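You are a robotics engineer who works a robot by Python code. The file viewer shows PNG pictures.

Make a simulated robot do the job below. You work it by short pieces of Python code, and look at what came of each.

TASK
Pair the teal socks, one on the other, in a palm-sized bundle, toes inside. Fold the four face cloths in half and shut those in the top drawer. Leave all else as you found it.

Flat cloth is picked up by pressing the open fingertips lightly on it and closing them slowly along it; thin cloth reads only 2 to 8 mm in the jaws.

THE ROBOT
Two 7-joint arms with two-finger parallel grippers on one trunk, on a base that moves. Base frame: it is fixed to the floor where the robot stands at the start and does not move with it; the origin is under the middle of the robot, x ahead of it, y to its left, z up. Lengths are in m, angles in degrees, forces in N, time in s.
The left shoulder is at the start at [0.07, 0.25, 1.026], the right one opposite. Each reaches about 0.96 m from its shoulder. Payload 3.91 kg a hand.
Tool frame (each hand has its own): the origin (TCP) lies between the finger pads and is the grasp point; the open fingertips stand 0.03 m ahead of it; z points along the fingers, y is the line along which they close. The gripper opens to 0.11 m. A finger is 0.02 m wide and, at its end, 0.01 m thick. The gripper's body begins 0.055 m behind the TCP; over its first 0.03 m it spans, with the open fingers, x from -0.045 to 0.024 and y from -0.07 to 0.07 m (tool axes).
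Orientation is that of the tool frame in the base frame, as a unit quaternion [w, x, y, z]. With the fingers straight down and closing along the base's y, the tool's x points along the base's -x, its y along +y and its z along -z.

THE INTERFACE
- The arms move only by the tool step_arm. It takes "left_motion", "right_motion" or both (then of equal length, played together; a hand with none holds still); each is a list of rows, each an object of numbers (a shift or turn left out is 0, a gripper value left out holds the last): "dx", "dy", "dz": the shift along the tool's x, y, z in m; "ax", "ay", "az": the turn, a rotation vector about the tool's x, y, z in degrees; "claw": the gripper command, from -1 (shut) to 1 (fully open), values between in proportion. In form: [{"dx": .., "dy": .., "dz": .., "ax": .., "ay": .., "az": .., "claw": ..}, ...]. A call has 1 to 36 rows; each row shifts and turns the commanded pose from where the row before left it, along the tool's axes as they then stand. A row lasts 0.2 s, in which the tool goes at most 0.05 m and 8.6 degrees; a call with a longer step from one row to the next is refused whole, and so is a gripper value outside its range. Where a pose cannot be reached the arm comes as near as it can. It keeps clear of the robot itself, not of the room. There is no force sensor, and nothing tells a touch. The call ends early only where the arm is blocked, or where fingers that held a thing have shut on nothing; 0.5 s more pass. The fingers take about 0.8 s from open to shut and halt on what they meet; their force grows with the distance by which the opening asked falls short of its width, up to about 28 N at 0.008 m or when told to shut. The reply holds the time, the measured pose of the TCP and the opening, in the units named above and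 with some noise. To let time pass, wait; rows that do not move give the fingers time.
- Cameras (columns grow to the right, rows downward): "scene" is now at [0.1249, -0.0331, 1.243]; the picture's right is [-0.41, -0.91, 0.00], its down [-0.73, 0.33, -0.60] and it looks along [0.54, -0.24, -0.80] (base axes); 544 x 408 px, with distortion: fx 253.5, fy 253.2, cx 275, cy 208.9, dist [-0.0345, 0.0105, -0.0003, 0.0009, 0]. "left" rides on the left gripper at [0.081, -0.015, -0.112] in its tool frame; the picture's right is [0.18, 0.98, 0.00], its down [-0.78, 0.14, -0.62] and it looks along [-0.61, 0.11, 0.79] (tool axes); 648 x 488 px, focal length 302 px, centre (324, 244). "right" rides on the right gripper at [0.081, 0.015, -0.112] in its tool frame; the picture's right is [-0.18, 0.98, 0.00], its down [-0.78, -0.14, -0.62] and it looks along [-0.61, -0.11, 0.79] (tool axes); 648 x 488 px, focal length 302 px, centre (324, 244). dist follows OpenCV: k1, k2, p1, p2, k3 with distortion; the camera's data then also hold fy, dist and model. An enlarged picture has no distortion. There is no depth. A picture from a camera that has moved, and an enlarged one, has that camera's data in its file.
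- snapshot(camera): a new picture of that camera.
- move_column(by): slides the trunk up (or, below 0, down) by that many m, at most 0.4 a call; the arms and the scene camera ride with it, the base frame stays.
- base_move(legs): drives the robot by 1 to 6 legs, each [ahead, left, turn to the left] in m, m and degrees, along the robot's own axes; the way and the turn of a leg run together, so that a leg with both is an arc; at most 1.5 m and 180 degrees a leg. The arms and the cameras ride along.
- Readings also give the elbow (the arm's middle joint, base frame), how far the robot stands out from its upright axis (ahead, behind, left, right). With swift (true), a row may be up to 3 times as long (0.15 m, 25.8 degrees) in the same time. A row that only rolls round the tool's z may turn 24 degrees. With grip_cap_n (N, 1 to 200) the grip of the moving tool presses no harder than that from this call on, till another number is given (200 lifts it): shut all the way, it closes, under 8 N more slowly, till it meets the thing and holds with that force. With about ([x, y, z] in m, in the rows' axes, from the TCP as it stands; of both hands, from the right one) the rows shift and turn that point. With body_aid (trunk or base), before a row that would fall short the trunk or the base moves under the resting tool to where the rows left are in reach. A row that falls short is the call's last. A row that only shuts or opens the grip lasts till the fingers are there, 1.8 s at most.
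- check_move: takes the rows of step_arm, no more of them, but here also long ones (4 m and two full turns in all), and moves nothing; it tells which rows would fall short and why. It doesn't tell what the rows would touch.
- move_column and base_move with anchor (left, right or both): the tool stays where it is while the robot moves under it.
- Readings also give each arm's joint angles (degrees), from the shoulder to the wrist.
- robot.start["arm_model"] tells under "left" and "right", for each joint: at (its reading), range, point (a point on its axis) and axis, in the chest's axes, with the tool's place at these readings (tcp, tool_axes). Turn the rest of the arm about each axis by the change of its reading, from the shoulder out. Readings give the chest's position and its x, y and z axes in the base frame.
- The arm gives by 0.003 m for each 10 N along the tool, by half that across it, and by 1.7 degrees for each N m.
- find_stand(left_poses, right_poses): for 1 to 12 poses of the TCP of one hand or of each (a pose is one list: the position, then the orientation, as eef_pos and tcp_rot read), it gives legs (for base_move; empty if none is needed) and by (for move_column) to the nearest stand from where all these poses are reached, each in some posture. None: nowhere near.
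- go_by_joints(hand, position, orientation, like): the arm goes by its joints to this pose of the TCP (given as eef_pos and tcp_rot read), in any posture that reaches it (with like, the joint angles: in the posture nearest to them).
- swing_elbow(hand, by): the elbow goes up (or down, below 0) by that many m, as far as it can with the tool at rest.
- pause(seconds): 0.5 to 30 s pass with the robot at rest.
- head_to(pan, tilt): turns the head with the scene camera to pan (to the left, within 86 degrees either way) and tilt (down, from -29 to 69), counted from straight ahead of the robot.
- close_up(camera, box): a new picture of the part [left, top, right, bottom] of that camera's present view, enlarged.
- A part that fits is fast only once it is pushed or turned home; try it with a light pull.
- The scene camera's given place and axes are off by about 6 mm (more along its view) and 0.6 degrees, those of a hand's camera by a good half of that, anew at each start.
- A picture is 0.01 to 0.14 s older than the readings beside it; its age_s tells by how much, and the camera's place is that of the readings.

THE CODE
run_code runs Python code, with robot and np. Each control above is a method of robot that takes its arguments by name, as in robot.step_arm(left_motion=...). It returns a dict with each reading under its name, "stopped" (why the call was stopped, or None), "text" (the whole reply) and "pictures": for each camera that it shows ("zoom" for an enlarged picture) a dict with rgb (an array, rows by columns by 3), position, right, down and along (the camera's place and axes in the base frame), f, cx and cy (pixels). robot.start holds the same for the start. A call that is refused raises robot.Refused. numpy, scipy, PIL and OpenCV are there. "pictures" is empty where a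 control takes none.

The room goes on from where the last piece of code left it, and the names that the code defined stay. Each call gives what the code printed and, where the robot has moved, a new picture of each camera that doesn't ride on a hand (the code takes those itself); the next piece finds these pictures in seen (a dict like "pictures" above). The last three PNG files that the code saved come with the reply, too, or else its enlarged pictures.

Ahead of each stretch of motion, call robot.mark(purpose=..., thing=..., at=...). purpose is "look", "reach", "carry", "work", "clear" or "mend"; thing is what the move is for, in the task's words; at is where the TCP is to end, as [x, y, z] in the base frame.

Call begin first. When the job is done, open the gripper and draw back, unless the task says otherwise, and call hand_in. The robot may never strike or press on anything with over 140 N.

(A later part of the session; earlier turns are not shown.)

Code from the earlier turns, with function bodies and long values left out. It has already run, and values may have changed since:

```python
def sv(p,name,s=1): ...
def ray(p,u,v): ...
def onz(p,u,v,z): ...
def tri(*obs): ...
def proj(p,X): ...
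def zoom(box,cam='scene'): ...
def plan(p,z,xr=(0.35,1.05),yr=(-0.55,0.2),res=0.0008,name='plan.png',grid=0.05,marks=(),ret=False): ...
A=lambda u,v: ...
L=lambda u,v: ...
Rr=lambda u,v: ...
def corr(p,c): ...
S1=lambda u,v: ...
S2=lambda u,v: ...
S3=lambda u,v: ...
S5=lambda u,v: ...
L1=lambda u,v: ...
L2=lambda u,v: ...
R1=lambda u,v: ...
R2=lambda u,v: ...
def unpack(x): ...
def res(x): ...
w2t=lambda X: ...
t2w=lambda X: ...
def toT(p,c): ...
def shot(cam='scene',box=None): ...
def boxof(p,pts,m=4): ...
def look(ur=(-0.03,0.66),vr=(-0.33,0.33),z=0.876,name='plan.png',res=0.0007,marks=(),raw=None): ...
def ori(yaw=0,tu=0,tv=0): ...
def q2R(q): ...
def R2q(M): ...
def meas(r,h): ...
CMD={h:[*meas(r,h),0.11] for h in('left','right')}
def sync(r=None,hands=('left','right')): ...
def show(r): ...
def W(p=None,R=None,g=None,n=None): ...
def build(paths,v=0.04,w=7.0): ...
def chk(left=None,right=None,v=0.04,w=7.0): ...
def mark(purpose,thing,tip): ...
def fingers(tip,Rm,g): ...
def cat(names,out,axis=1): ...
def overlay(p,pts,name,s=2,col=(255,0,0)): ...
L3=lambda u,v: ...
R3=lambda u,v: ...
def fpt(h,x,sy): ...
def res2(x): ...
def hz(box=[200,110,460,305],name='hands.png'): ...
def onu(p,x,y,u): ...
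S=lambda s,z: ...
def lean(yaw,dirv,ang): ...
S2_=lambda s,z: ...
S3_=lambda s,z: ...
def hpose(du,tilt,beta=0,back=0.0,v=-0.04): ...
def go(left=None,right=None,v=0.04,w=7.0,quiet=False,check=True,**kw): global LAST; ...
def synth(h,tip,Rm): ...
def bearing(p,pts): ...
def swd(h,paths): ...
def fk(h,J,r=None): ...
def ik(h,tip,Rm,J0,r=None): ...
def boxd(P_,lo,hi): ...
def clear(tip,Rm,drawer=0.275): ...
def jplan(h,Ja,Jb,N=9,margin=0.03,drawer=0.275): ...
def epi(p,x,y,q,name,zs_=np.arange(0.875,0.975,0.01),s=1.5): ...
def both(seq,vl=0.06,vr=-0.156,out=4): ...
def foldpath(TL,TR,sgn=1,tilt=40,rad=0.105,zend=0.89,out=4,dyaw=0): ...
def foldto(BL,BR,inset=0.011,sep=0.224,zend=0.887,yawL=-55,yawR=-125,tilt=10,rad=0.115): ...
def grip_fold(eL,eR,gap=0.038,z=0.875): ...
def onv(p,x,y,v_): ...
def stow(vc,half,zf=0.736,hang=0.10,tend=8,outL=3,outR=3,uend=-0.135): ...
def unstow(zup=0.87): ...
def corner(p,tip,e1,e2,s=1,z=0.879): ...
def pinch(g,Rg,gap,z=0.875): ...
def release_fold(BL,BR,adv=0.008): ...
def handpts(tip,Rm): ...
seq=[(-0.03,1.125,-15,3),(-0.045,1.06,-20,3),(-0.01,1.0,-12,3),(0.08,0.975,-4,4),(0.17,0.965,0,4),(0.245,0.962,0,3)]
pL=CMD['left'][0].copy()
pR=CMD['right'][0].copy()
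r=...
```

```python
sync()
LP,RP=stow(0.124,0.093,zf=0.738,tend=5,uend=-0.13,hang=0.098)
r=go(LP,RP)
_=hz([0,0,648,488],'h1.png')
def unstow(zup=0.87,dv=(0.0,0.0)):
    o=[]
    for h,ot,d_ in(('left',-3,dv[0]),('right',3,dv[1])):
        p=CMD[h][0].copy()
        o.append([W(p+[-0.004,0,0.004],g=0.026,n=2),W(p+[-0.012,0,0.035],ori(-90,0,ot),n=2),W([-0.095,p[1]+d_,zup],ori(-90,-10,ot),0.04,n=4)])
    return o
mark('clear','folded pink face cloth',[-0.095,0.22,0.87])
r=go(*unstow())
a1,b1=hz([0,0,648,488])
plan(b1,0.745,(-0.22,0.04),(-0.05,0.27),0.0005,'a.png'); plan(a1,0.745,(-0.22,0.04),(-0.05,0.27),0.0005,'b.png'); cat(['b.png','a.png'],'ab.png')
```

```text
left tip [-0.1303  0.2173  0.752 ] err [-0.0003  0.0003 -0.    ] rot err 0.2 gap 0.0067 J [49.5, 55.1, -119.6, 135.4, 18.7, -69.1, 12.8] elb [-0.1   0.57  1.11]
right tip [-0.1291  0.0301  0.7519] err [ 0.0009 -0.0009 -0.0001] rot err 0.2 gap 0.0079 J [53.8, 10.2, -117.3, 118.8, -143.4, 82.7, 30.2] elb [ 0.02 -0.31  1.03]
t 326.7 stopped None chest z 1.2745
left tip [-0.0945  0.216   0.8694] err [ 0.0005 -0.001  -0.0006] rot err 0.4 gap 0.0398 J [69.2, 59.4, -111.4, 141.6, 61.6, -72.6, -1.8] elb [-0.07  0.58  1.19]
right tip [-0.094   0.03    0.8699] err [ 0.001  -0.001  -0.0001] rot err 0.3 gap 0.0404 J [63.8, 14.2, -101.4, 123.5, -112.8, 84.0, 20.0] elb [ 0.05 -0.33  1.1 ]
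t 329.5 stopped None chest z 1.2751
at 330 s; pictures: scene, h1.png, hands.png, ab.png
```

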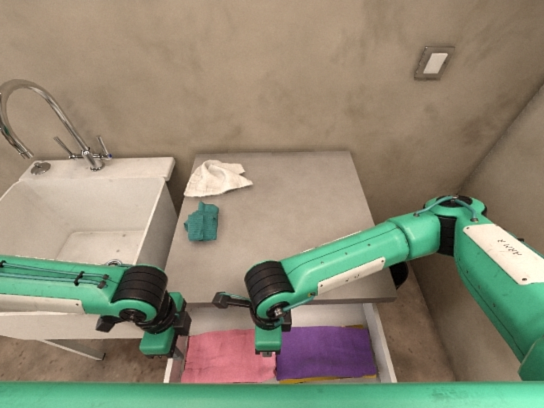

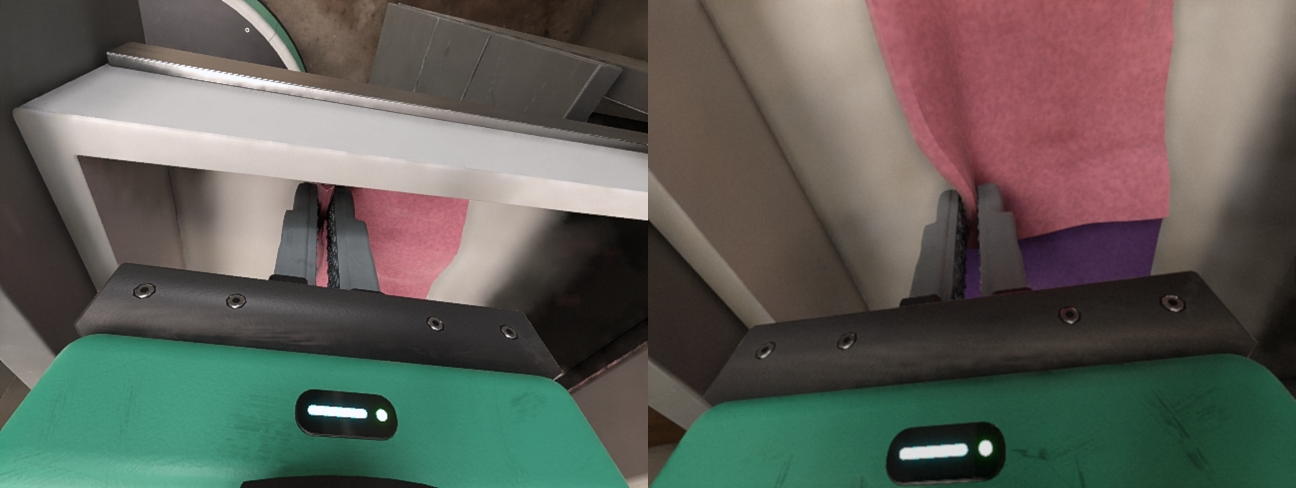

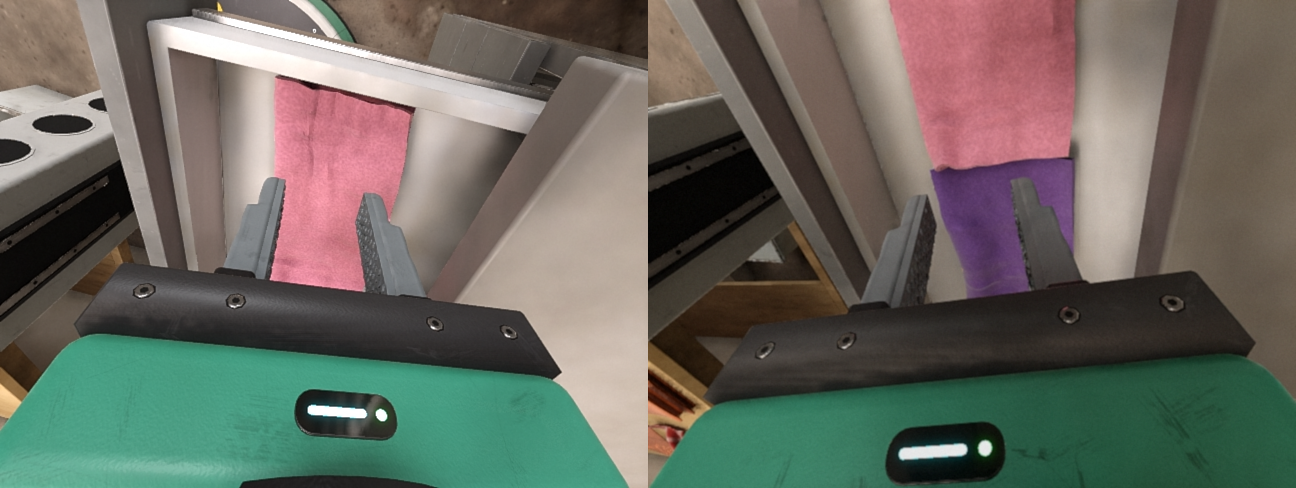

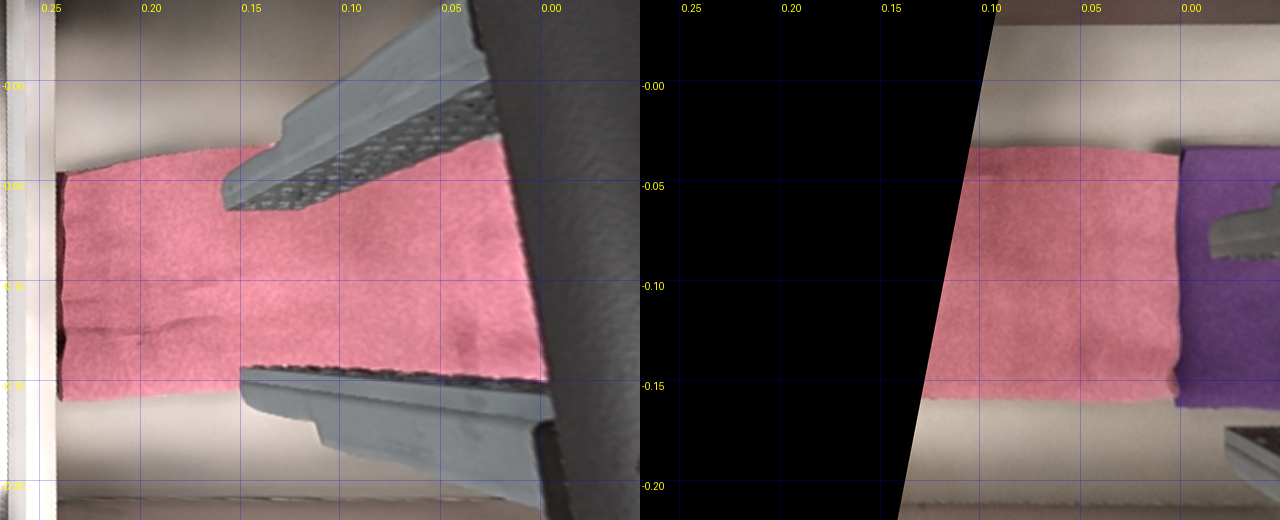

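```python
zw=shot('scene',[178,150,260,208]); sv(zw,'w.png',1.8)
plan(zw,0.88,(0.3,0.56),(0.03,0.33),0.0004,'plan.png',grid=0.02)
```

```text
at 330 s; pictures: w.png, plan.png
```

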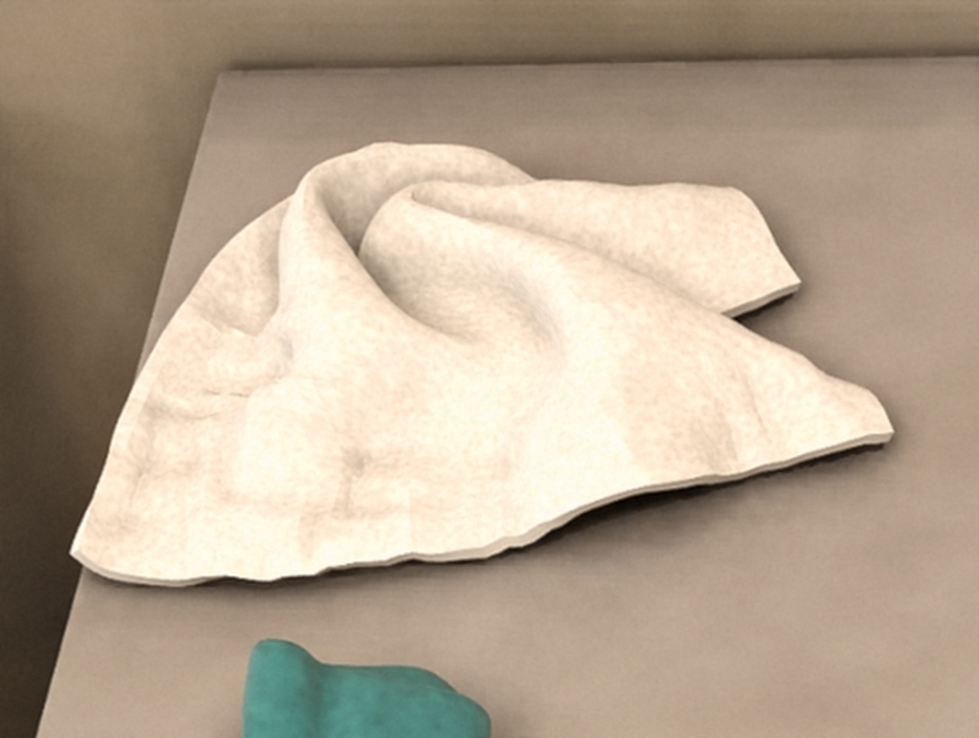

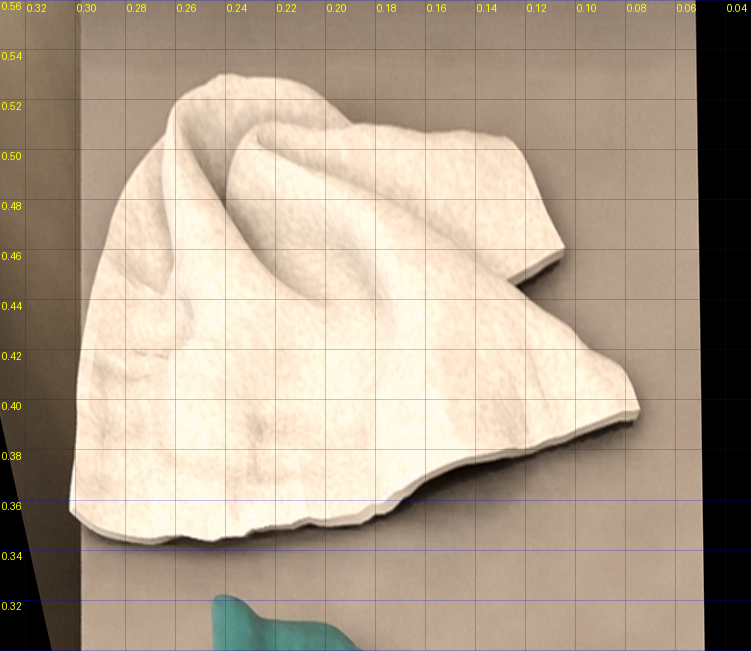

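```python
d=np.array([0.2,0.98]); T_=np.array([0.394,0.075]); g=T_+d*0.022; Rg=lean(-101.5,d,20)
mark('reach','white face cloth',[*g,0.879])
r=go(right=[W([-0.04,0.02,0.935],ori(-90,-15,3),n=2),W([0.2,0.02,0.985],ori(-96,0,10)),W([*(g-d*0.025),0.935],Rg,0.055),W([*(g-d*0.013),0.912],n=2)],
     left=[W([-0.04,0.225,0.935],ori(-90,-18,-3)),W([0.12,0.28,1.0],ori(-80,-5,-5)),W([0.24,0.3,1.03],ori(-60,0,-5),0.064)])
b1=shot('right'); overlay(b1,fingers([*g,0.879],Rg,0.055),'r.png',1.5)
```

```text
left tip [0.2406 0.2986 1.0305] err [ 0.0006 -0.0014  0.0005] rot err 0.5 gap 0.064 J [92.0, 56.2, -95.9, 101.0, 93.5, -81.7, -14.6] elb [-0.04  0.57  1.28]
right tip [0.3967 0.0838 0.9123] err [0.0009 0.     0.0003] rot err 0.3 gap 0.0554 J [73.6, -2.1, -80.5, 41.5, -95.8, 68.3, -39.8] elb [ 0.09 -0.22  1.17]
t 333.9 stopped None chest z 1.2746
at 334 s; pictures: scene, r.png
```

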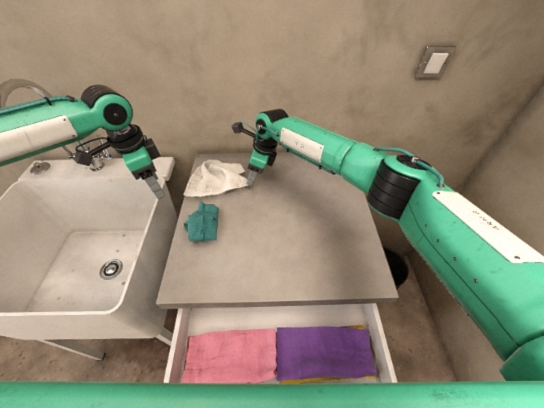

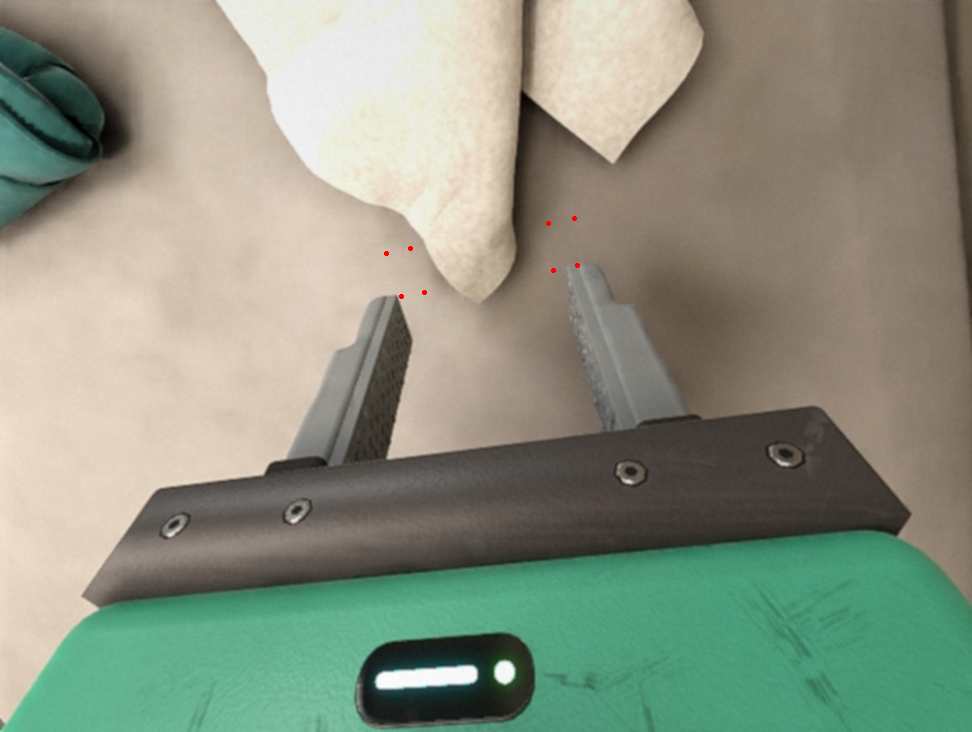

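```python
g=g+d*0.001
r=go(right=[W([*g,0.888],n=2),W([*g,0.8785],n=1),W(g=0.012,n=5),W(g=0.0,n=2),W(n=1)])
b=shot('right',[200,110,460,305]); sv(b,'a.png')
if r['right_finger_gap']>0.002:
    mark('work','white face cloth',[0.3,-0.13,0.93])
    r=go(right=[W([0.392,0.06,0.91],ori(-100,2,15),n=3),W([0.35,-0.05,0.93],ori(-105,0,10),n=3),W([0.3,-0.135,0.93],ori(-115,0,6),n=3)])
    zw=shot('scene',[200,150,340,255]); sv(zw,'w.png',1.8)
```

```text
left tip [0.2404 0.2985 1.0306] err [ 0.0004 -0.0015  0.0006] rot err 0.5 gap 0.064 J [92.0, 56.2, -95.9, 101.0, 93.6, -81.7, -14.6] elb [-0.03  0.57  1.28]
right tip [0.3993 0.097  0.8793] err [ 0.0007 -0.0006  0.0008] rot err 0.4 gap 0.0059 J [71.8, -6.8, -80.9, 33.1, -95.8, 65.9, -43.9] elb [ 0.08 -0.19  1.16]
t 342.3 stopped None chest z 1.2746
left tip [0.2401 0.298  1.0308] err [ 0.0001 -0.002   0.0008] rot err 0.5 gap 0.064 J [91.9, 56.3, -95.9, 100.9, 93.6, -81.7, -14.7] elb [-0.04  0.57  1.28]
right tip [ 0.3003 -0.1361  0.9316] err [ 0.0003 -0.0011  0.0016] rot err 0.2 gap 0.0059 J [75.3, 29.1, -85.3, 81.6, -99.0, 81.0, -14.4] elb [ 0.05 -0.43  1.19]
t 344.6 stopped None chest z 1.2745
at 345 s; pictures: scene, a.png, w.png
```

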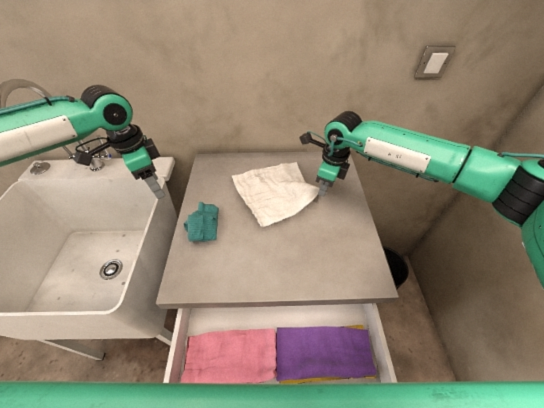

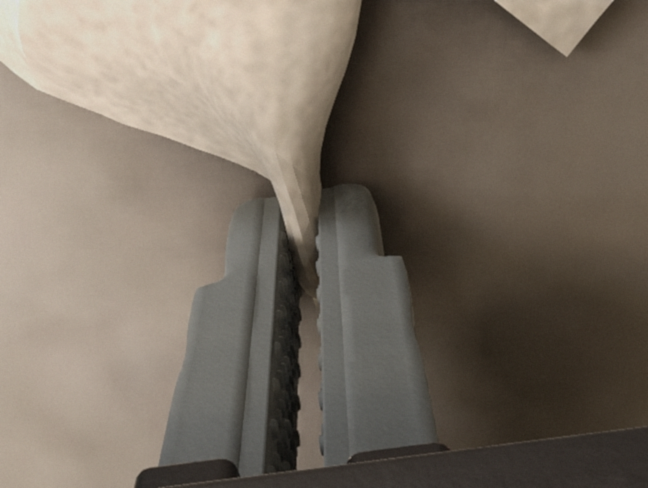

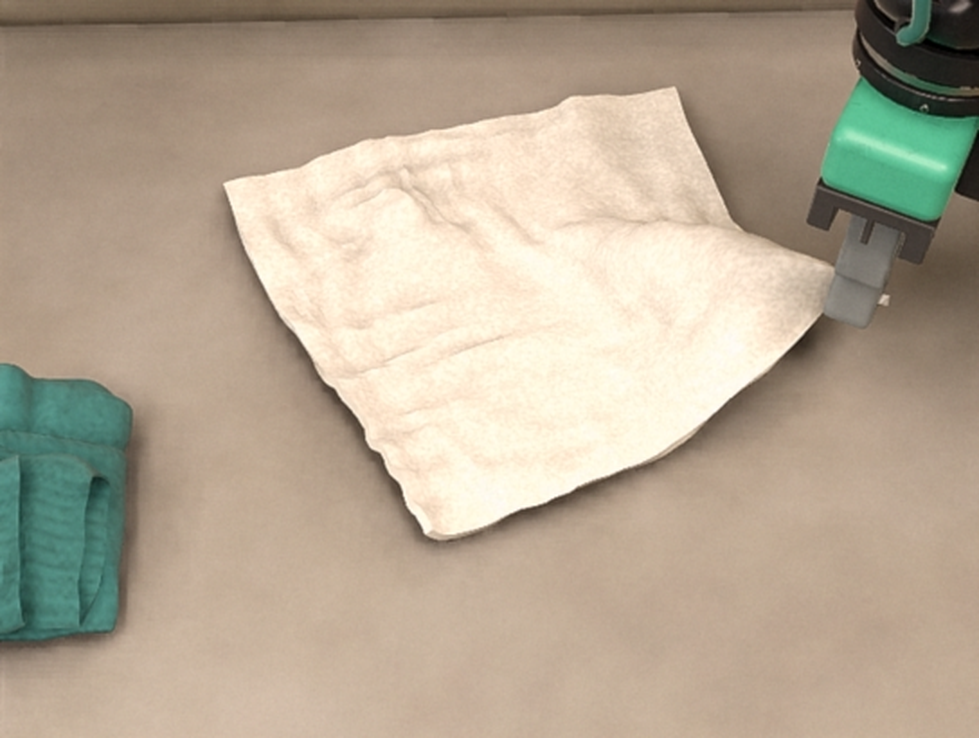

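```python
T_,d=corner(zw,(430,540),(385,455),(520,513),1.8,z=0.881); d=d[:2]
yawg=np.degrees(np.arctan2(d[1],d[0])); Rg=ori(yawg); g=T_[:2]+d*0.015
mark('reach','white face cloth',[*g,0.876])
r=go(left=[W([g[0]-0.01,g[1]+0.04,0.975],ori(yawg-5),0.064),W([*g,0.915],Rg,n=3)])
a1=shot('left'); overlay(a1,fingers([*g,0.876],Rg,0.064),'a.png',1.5)
```

```text
tip [0.2159 0.0429 0.881 ] diag [ 0.915  -0.4036  0.    ] angle 95 yaw(x to tip) -24
left tip [0.2292 0.0353 0.9153] err [-0.0004 -0.0016  0.0003] rot err 0.5 gap 0.064 J [83.2, 21.5, -100.9, 91.1, 82.9, -76.9, 48.4] elb [0.1  0.37 1.23]
right tip [ 0.3    -0.1371  0.9317] err [-0.     -0.0021  0.0017] rot err 0.4 gap 0.0059 J [75.4, 29.2, -85.3, 81.8, -98.9, 81.2, -14.3] elb [ 0.05 -0.43  1.19]
t 347.8 stopped None chest z 1.2738
at 348 s; pictures: scene, a.png
```

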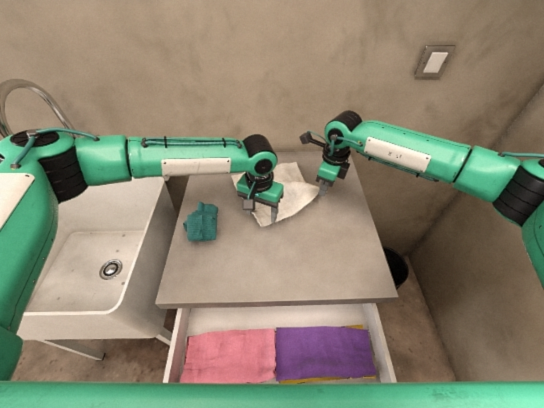

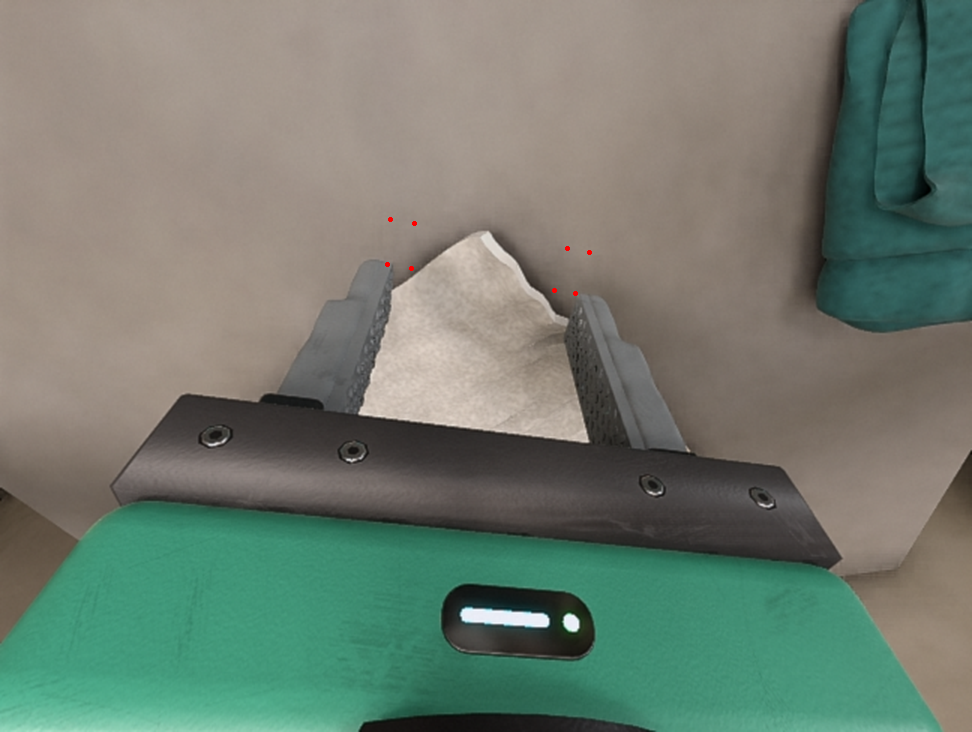

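```python
g=g+d*0.002
r=go(left=pinch(g,Rg,0.064,0.874))
a2=shot('left',[200,110,460,305]); sv(a2,'a.png')
if r['left_finger_gap']>0.002:
    mark('work','white face cloth',[0.04,0.075,1.145])
    r=go(left=[W([0.225,0.04,0.93],ori(-35),n=3),W([0.15,0.062,1.06],ori(-68,0,-4)),W([0.04,0.075,1.145],ori(-90,0,-4),n=4)],
         right=[W([0.28,-0.145,0.96],ori(-112,0,5)),W([0.17,-0.147,1.07],ori(-100,0,4)),W([0.04,-0.141,1.145],ori(-90,0,4))])
    ys=shot('scene',[190,140,390,320]); sv(ys,'ys.png',1.8)
    a1,b1=hz([0,0,648,488])
```

```text
left tip [0.2307 0.0347 0.8769] err [-0.0007 -0.0014  0.0029] rot err 0.4 gap 0.0068 J [80.2, 20.4, -102.7, 88.4, 80.3, -73.8, 48.0] elb [0.1  0.37 1.21]
right tip [ 0.2998 -0.1368  0.9318] err [-0.0002 -0.0018  0.0018] rot err 0.4 gap 0.0059 J [75.3, 29.2, -85.3, 81.7, -98.9, 81.1, -14.4] elb [ 0.05 -0.43  1.19]
t 356.8 stopped None chest z 1.2749
left tip [0.0376 0.0745 1.1465] err [-0.0024 -0.0005  0.0015] rot err 0.3 gap 0.0038 J [102.4, 35.3, -86.3, 129.3, 104.0, -88.0, 5.9] elb [0.05 0.46 1.35]
right tip [ 0.0391 -0.1426  1.1474] err [-0.0009 -0.0016  0.0024] rot err 0.2 gap 0.0059 J [91.5, 43.9, -74.2, 131.4, -78.1, 97.8, -2.5] elb [-0.   -0.52  1.29]
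t 359.7 stopped None chest z 1.275
at 361 s; pictures: scene, a.png, ys.png, hands.png
```

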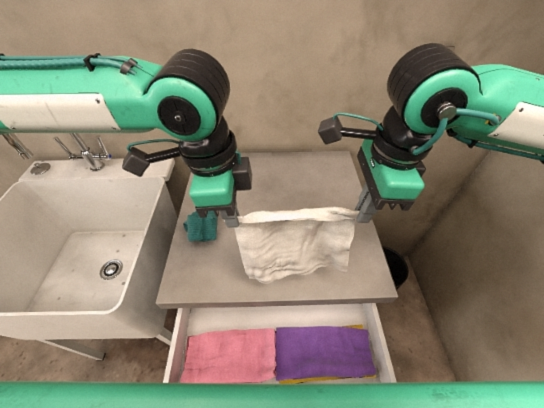

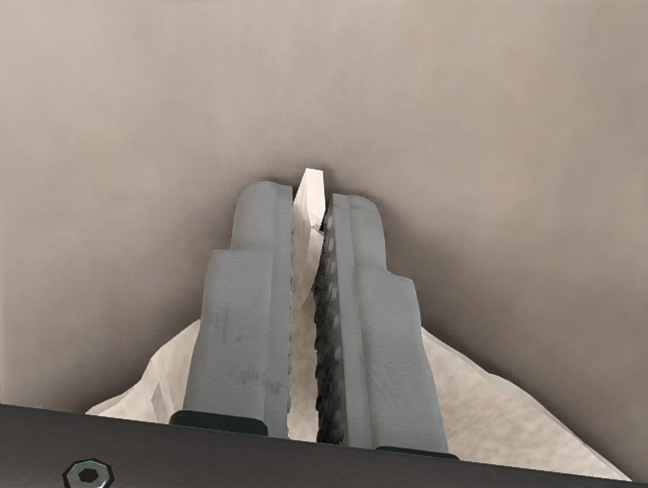

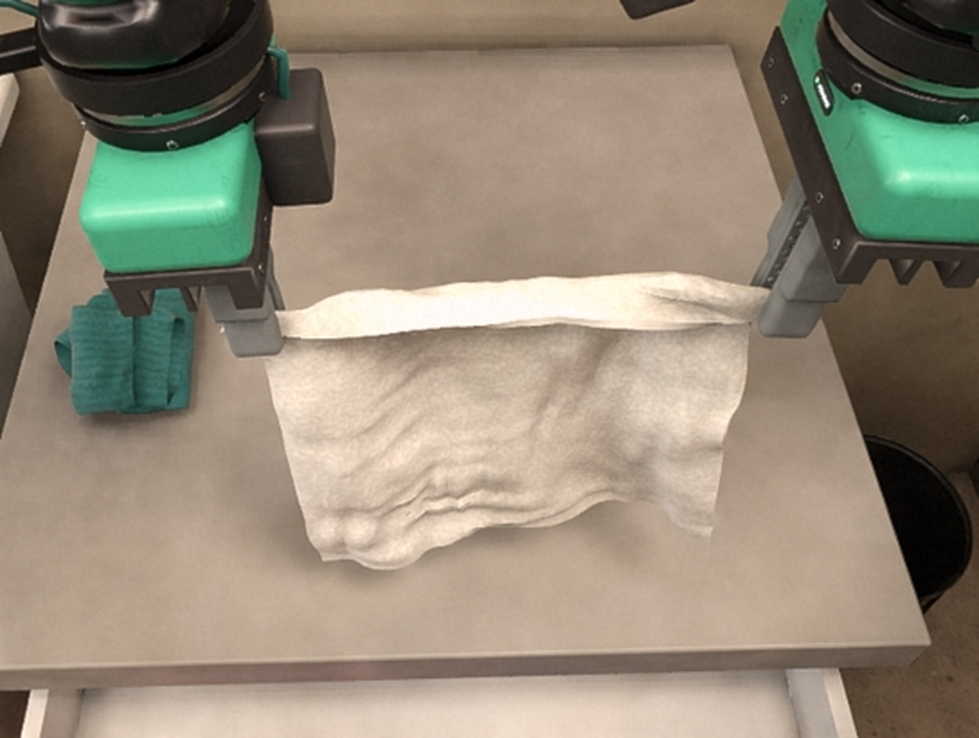

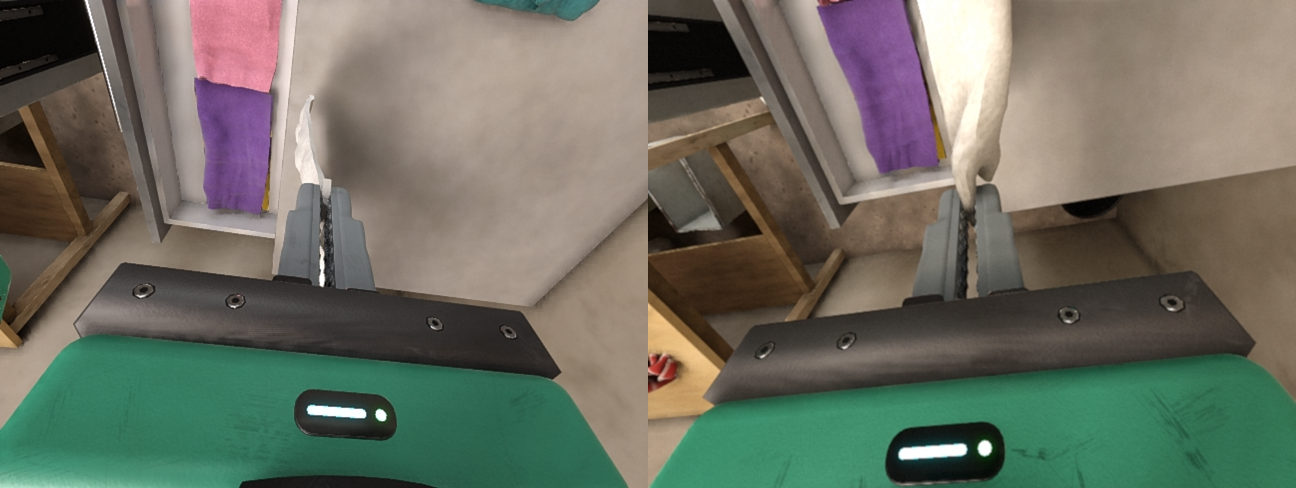

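```python
r=go(*both(seq,vl=0.075,vr=-0.141))
ys=shot('scene',[200,180,370,308]); sv(ys,'ys.png',1.8)
a1,b1=hz([0,0,648,488])
```

```text
left tip [0.2432 0.073  0.9605] err [-0.0018 -0.002  -0.0015] rot err 0.7 gap 0.0038 J [86.3, 28.6, -98.7, 93.9, 88.0, -75.9, -23.2] elb [0.08 0.42 1.25]
right tip [ 0.2442 -0.1419  0.962 ] err [-0.0008 -0.0009 -0.    ] rot err 0.4 gap 0.0059 J [77.0, 34.4, -85.6, 95.1, -98.8, 84.4, -31.5] elb [ 0.03 -0.46  1.2 ]
t 368.8 stopped None chest z 1.2757
at 369 s; pictures: scene, ys.png, hands.png
```

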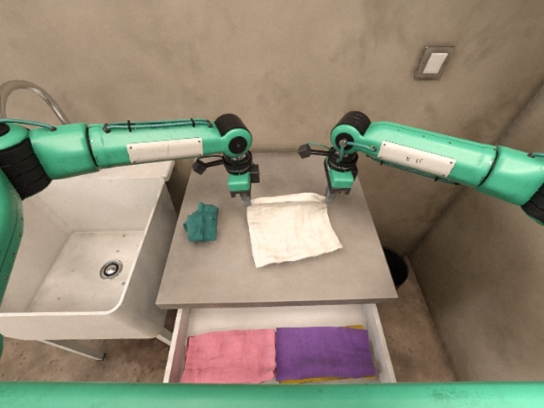

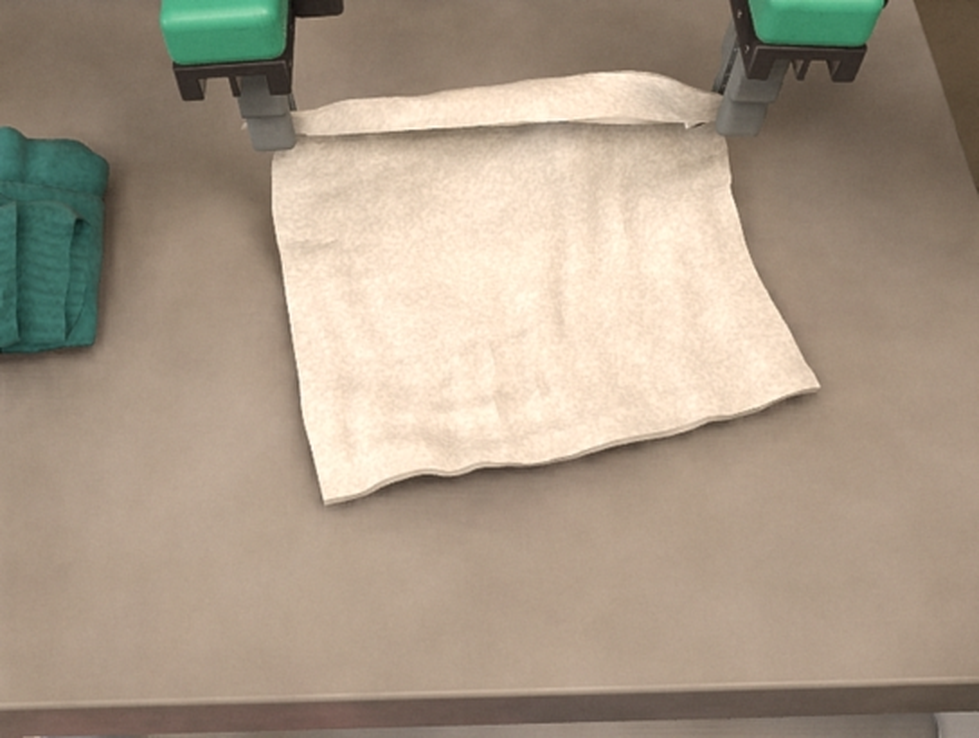

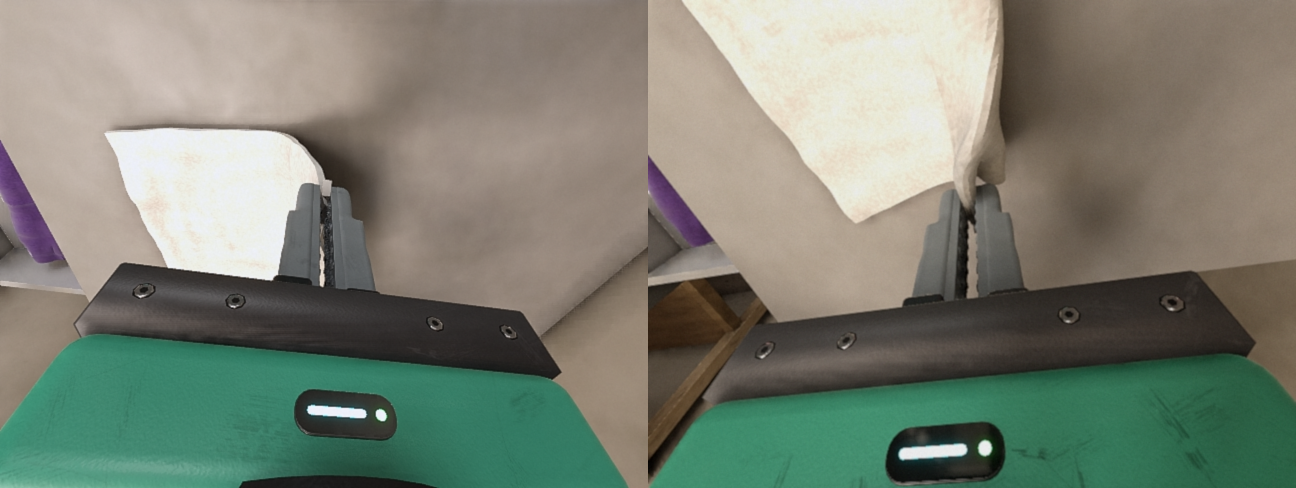

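```python
BL=(onz(ys,325/1.8,503/1.8,0.881)+onz(a1,105,132,0.881))/2; BR=(onz(ys,820/1.8,387/1.8,0.881)+onz(b1,209,222,0.881))/2; print(BL,BR,np.linalg.norm(BL-BR))
LP,RP=foldto(BL,BR,inset=0.004,sep=0.215,tilt=-5,yawL=-52,yawR=-128,zend=0.889); print(LP[-1]['p'],RP[-1]['p'])
mark('work','white face cloth',LP[-1]['p'])
r=go(LP,RP)
ys=shot('scene',[210,190,380,318]); sv(ys,'ys.png',1.8)
_=hz([150,70,510,340])
```

```text
[0.0859 0.0523 0.881 ] [ 0.1386 -0.183   0.881 ] 0.24115147958873137
[0.0927 0.0404 0.889 ] [ 0.1396 -0.1694  0.889 ]
left tip [0.0915 0.0391 0.8879] err [-0.0012 -0.0013 -0.0011] rot err 0.3 gap 0.0038 J [79.4, 25.3, -104.1, 110.2, 79.0, -76.2, 48.8] elb [0.08 0.4  1.2 ]
right tip [ 0.139  -0.1706  0.8894] err [-0.0007 -0.0012  0.0004] rot err 0.4 gap 0.0061 J [69.3, 40.7, -89.4, 108.0, -104.4, 84.7, 1.4] elb [-0.01 -0.5   1.16]
t 372.0 stopped None chest z 1.2757
at 372 s; pictures: scene, ys.png, hands.png
```

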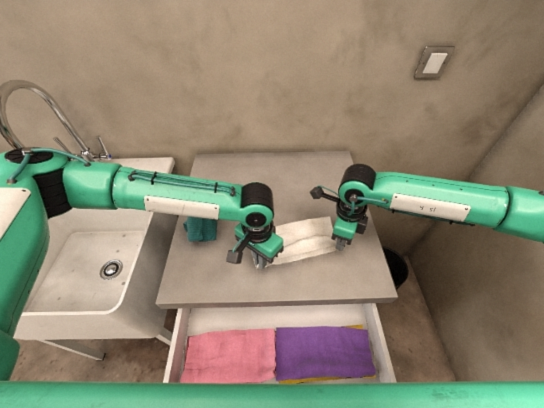

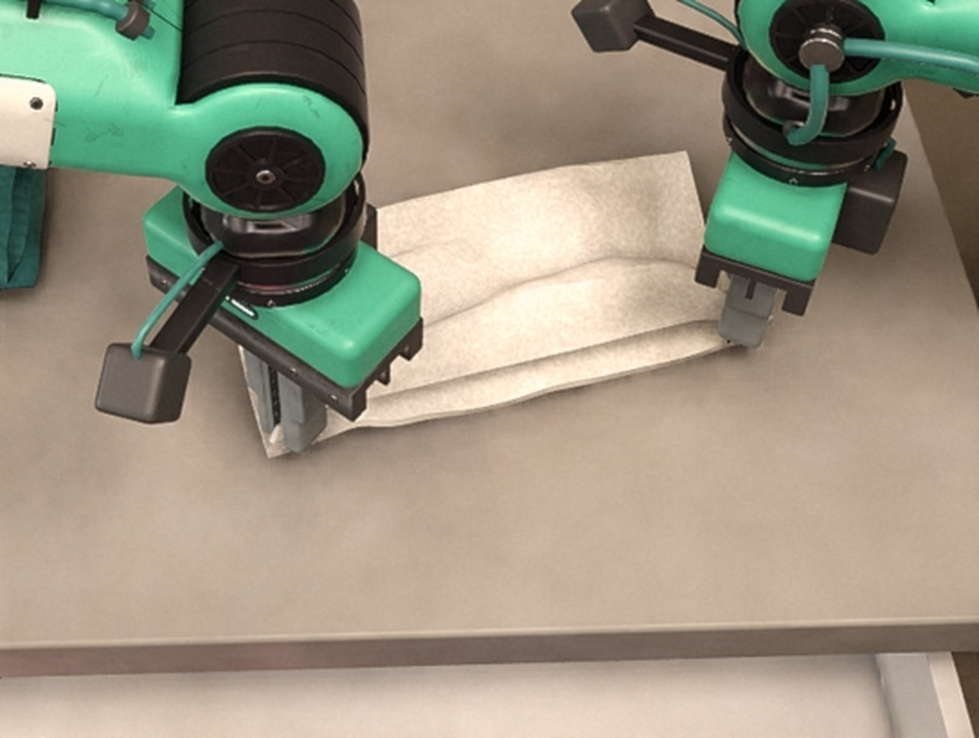

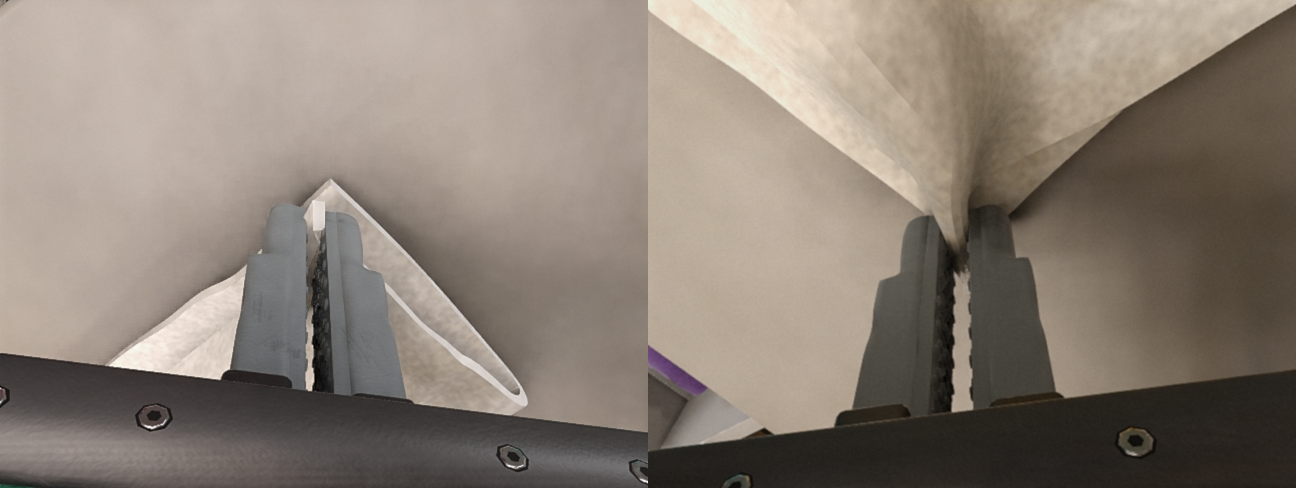

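```python
mark('clear','white face cloth',[0.21,0.05,0.955])
r=go(*release_fold(BL,BR,adv=0.002))
q1=look((0.03,0.3),(-0.23,0.12),z=0.882,res=0.0004)
a1,b1=hz([0,0,648,488])
```

```text
left tip [0.2084 0.05   0.9547] err [-0.0009 -0.0006 -0.0003] rot err 0.2 gap 0.0401 J [86.1, 24.5, -99.5, 95.1, 89.1, -80.4, -5.3] elb [0.09 0.39 1.25]
right tip [ 0.2505 -0.13    0.955 ] err [ 0.001  -0.0011 -0.    ] rot err 0.3 gap 0.0402 J [78.3, 29.2, -87.6, 89.0, -96.8, 88.6, -44.3] elb [ 0.05 -0.43  1.2 ]
t 375.8 stopped None chest z 1.2756
at 376 s; pictures: scene, plan.png, hands.png
```

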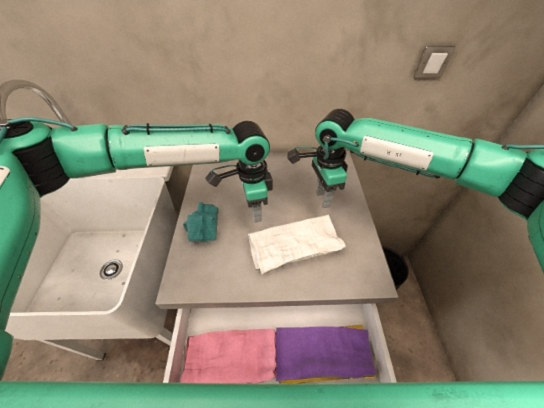

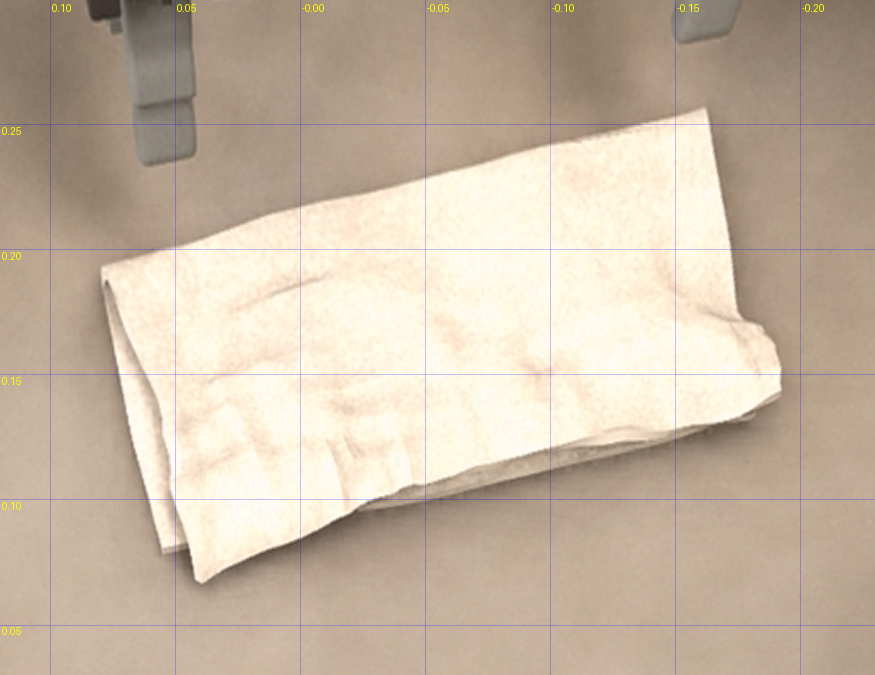

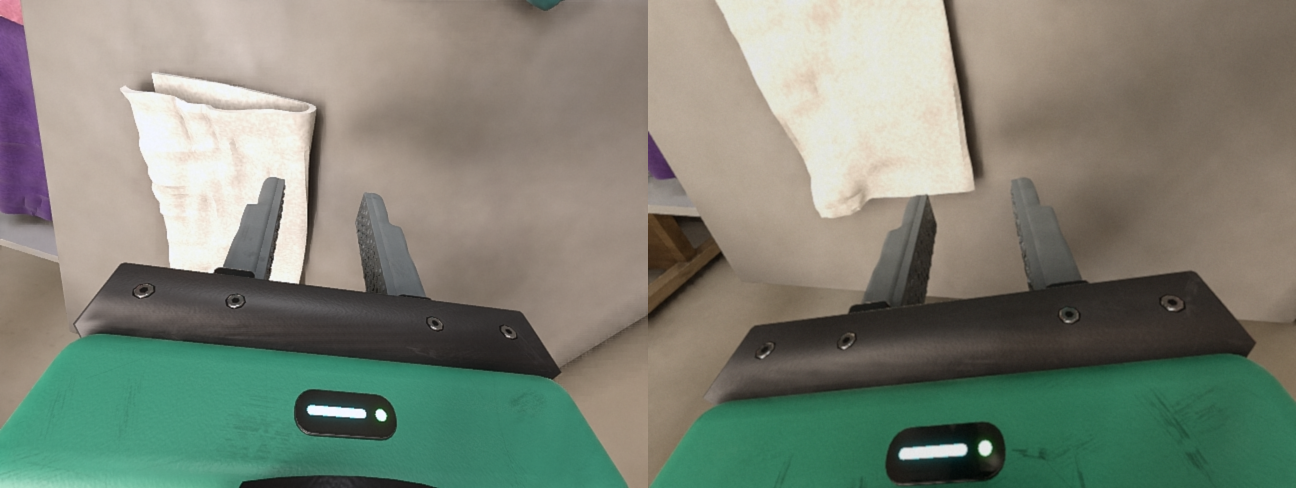

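```python
mark('reach','folded white face cloth',[0.183,0.046,0.876])
r=go(*grip_fold((0.199,0.049),(0.247,-0.133)))
_=hz(name='h1.png')
if min(r['left_finger_gap'],r['right_finger_gap'])>0.003:
    mark('carry','folded white face cloth',[-0.13,0.21,0.76])
    Lp,Rp=both([(0.19,0.935,0,3),(0.12,0.995,0,3),(0.02,1.0,-8,3),(-0.03,0.985,-15,2)],out=3)
    for wl,wr,vc,sk in zip(Lp,Rp,(-0.045,-0.015,0.045,0.075),(0.018,0.006,0,0)): wl['p'][:2]=[wl['p'][0]-sk,vc+0.0925]; wr['p'][:2]=[wr['p'][0]+sk,vc-0.0925]
    r=go(Lp,Rp)
    _=hz([0,0,648,488])
```

```text
left tip [0.1784 0.0422 0.8792] err [ 0.0007 -0.0012  0.0042] rot err 0.4 gap 0.0088 J [79.6, 22.6, -102.4, 93.0, 86.9, -76.3, -3.1] elb [0.09 0.38 1.2 ]
right tip [ 0.2291 -0.1388  0.8807] err [ 0.0033 -0.0002  0.0057] rot err 0.3 gap 0.0079 J [72.5, 29.3, -90.1, 86.7, -98.4, 84.9, -48.7] elb [ 0.04 -0.43  1.17]
t 383.3 stopped None chest z 1.2744
left tip [-0.0301  0.1672  0.985 ] err [-0.0001 -0.0003 -0.    ] rot err 0.1 gap 0.0048 J [86.7, 50.5, -101.6, 136.6, 93.1, -79.5, -3.8] elb [-0.01  0.54  1.26]
right tip [-0.0289 -0.018   0.9855] err [ 0.0011 -0.0005  0.0005] rot err 0.2 gap 0.0046 J [73.0, 23.6, -86.7, 124.8, -90.7, 90.8, 9.3] elb [ 0.06 -0.4   1.17]
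t 386.7 stopped None chest z 1.2749
at 388 s; pictures: scene, h1.png, hands.png
```

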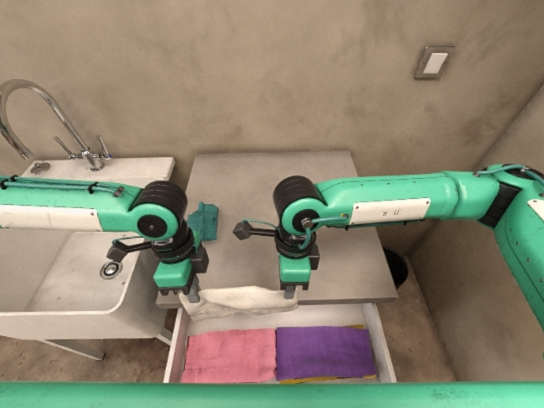

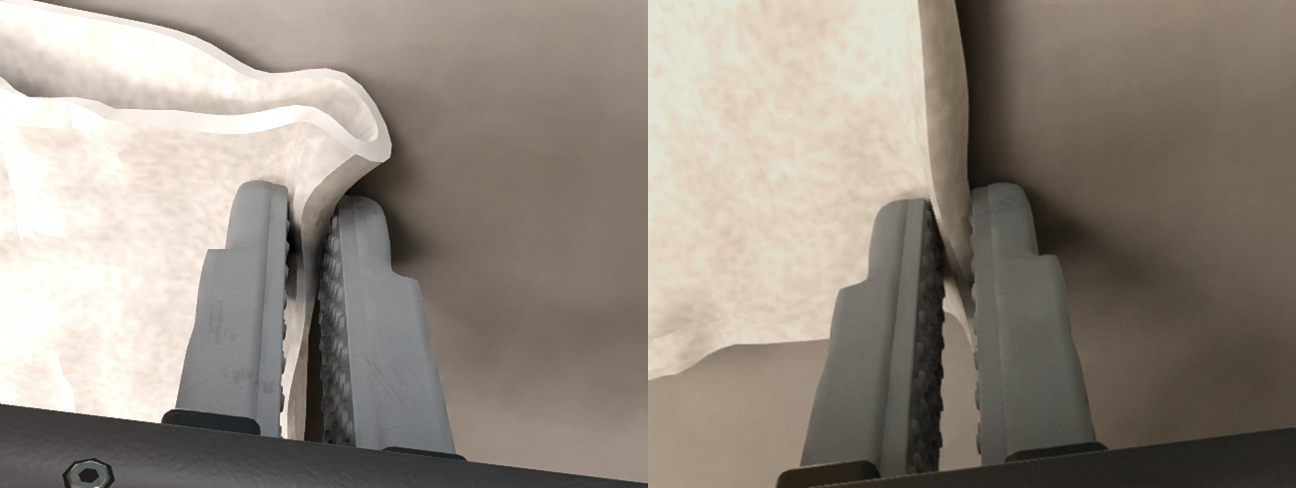

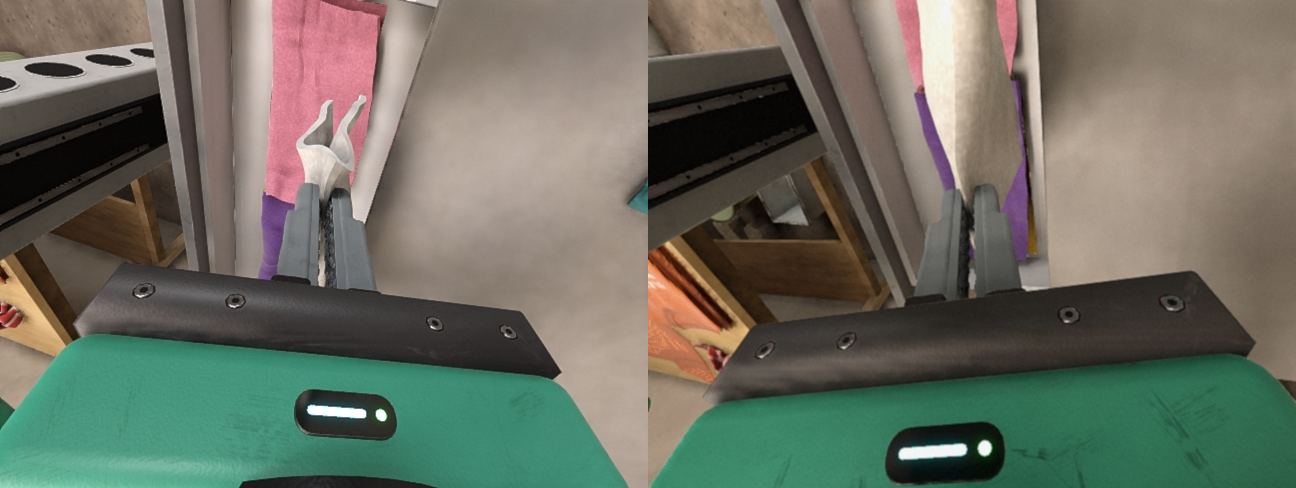

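```python
LP,RP=stow(0.113,0.0925,zf=0.748,tend=5,uend=-0.132,hang=0.102)
r=go(LP,RP)
_=hz([0,0,648,488],'h1.png')
mark('clear','folded white face cloth',[-0.095,0.2,0.87])
r=go(*unstow())
a1,b1=hz([0,0,648,488])
plan(b1,0.755,(-0.22,0.04),(-0.05,0.27),0.0005,'a.png'); plan(a1,0.755,(-0.22,0.04),(-0.05,0.27),0.0005,'b.png'); cat(['b.png','a.png'],'ab.png')
```

```text
left tip [-0.1329  0.2053  0.7624] err [-0.0009 -0.0002  0.0004] rot err 0.2 gap 0.0047 J [52.0, 52.5, -121.8, 136.8, 19.6, -71.2, 15.7] elb [-0.08  0.56  1.11]
right tip [-0.1322  0.0197  0.7628] err [-0.0002 -0.0008  0.0008] rot err 0.1 gap 0.0046 J [52.3, 12.4, -115.5, 121.4, -144.7, 85.3, 28.9] elb [ 0.01 -0.32  1.03]
t 392.1 stopped None chest z 1.275
left tip [-0.0956  0.2056  0.8699] err [-0.0006  0.0001 -0.0001] rot err 0.2 gap 0.0401 J [71.1, 56.6, -113.5, 141.5, 61.6, -72.1, 0.9] elb [-0.05  0.57  1.19]
right tip [-0.0948  0.0192  0.8699] err [ 0.0002 -0.0013 -0.0001] rot err 0.3 gap 0.0397 J [61.7, 16.3, -99.8, 124.6, -113.9, 85.8, 18.6] elb [ 0.04 -0.35  1.09]
t 394.8 stopped None chest z 1.2758
at 395 s; pictures: scene, h1.png, hands.png, ab.png
```

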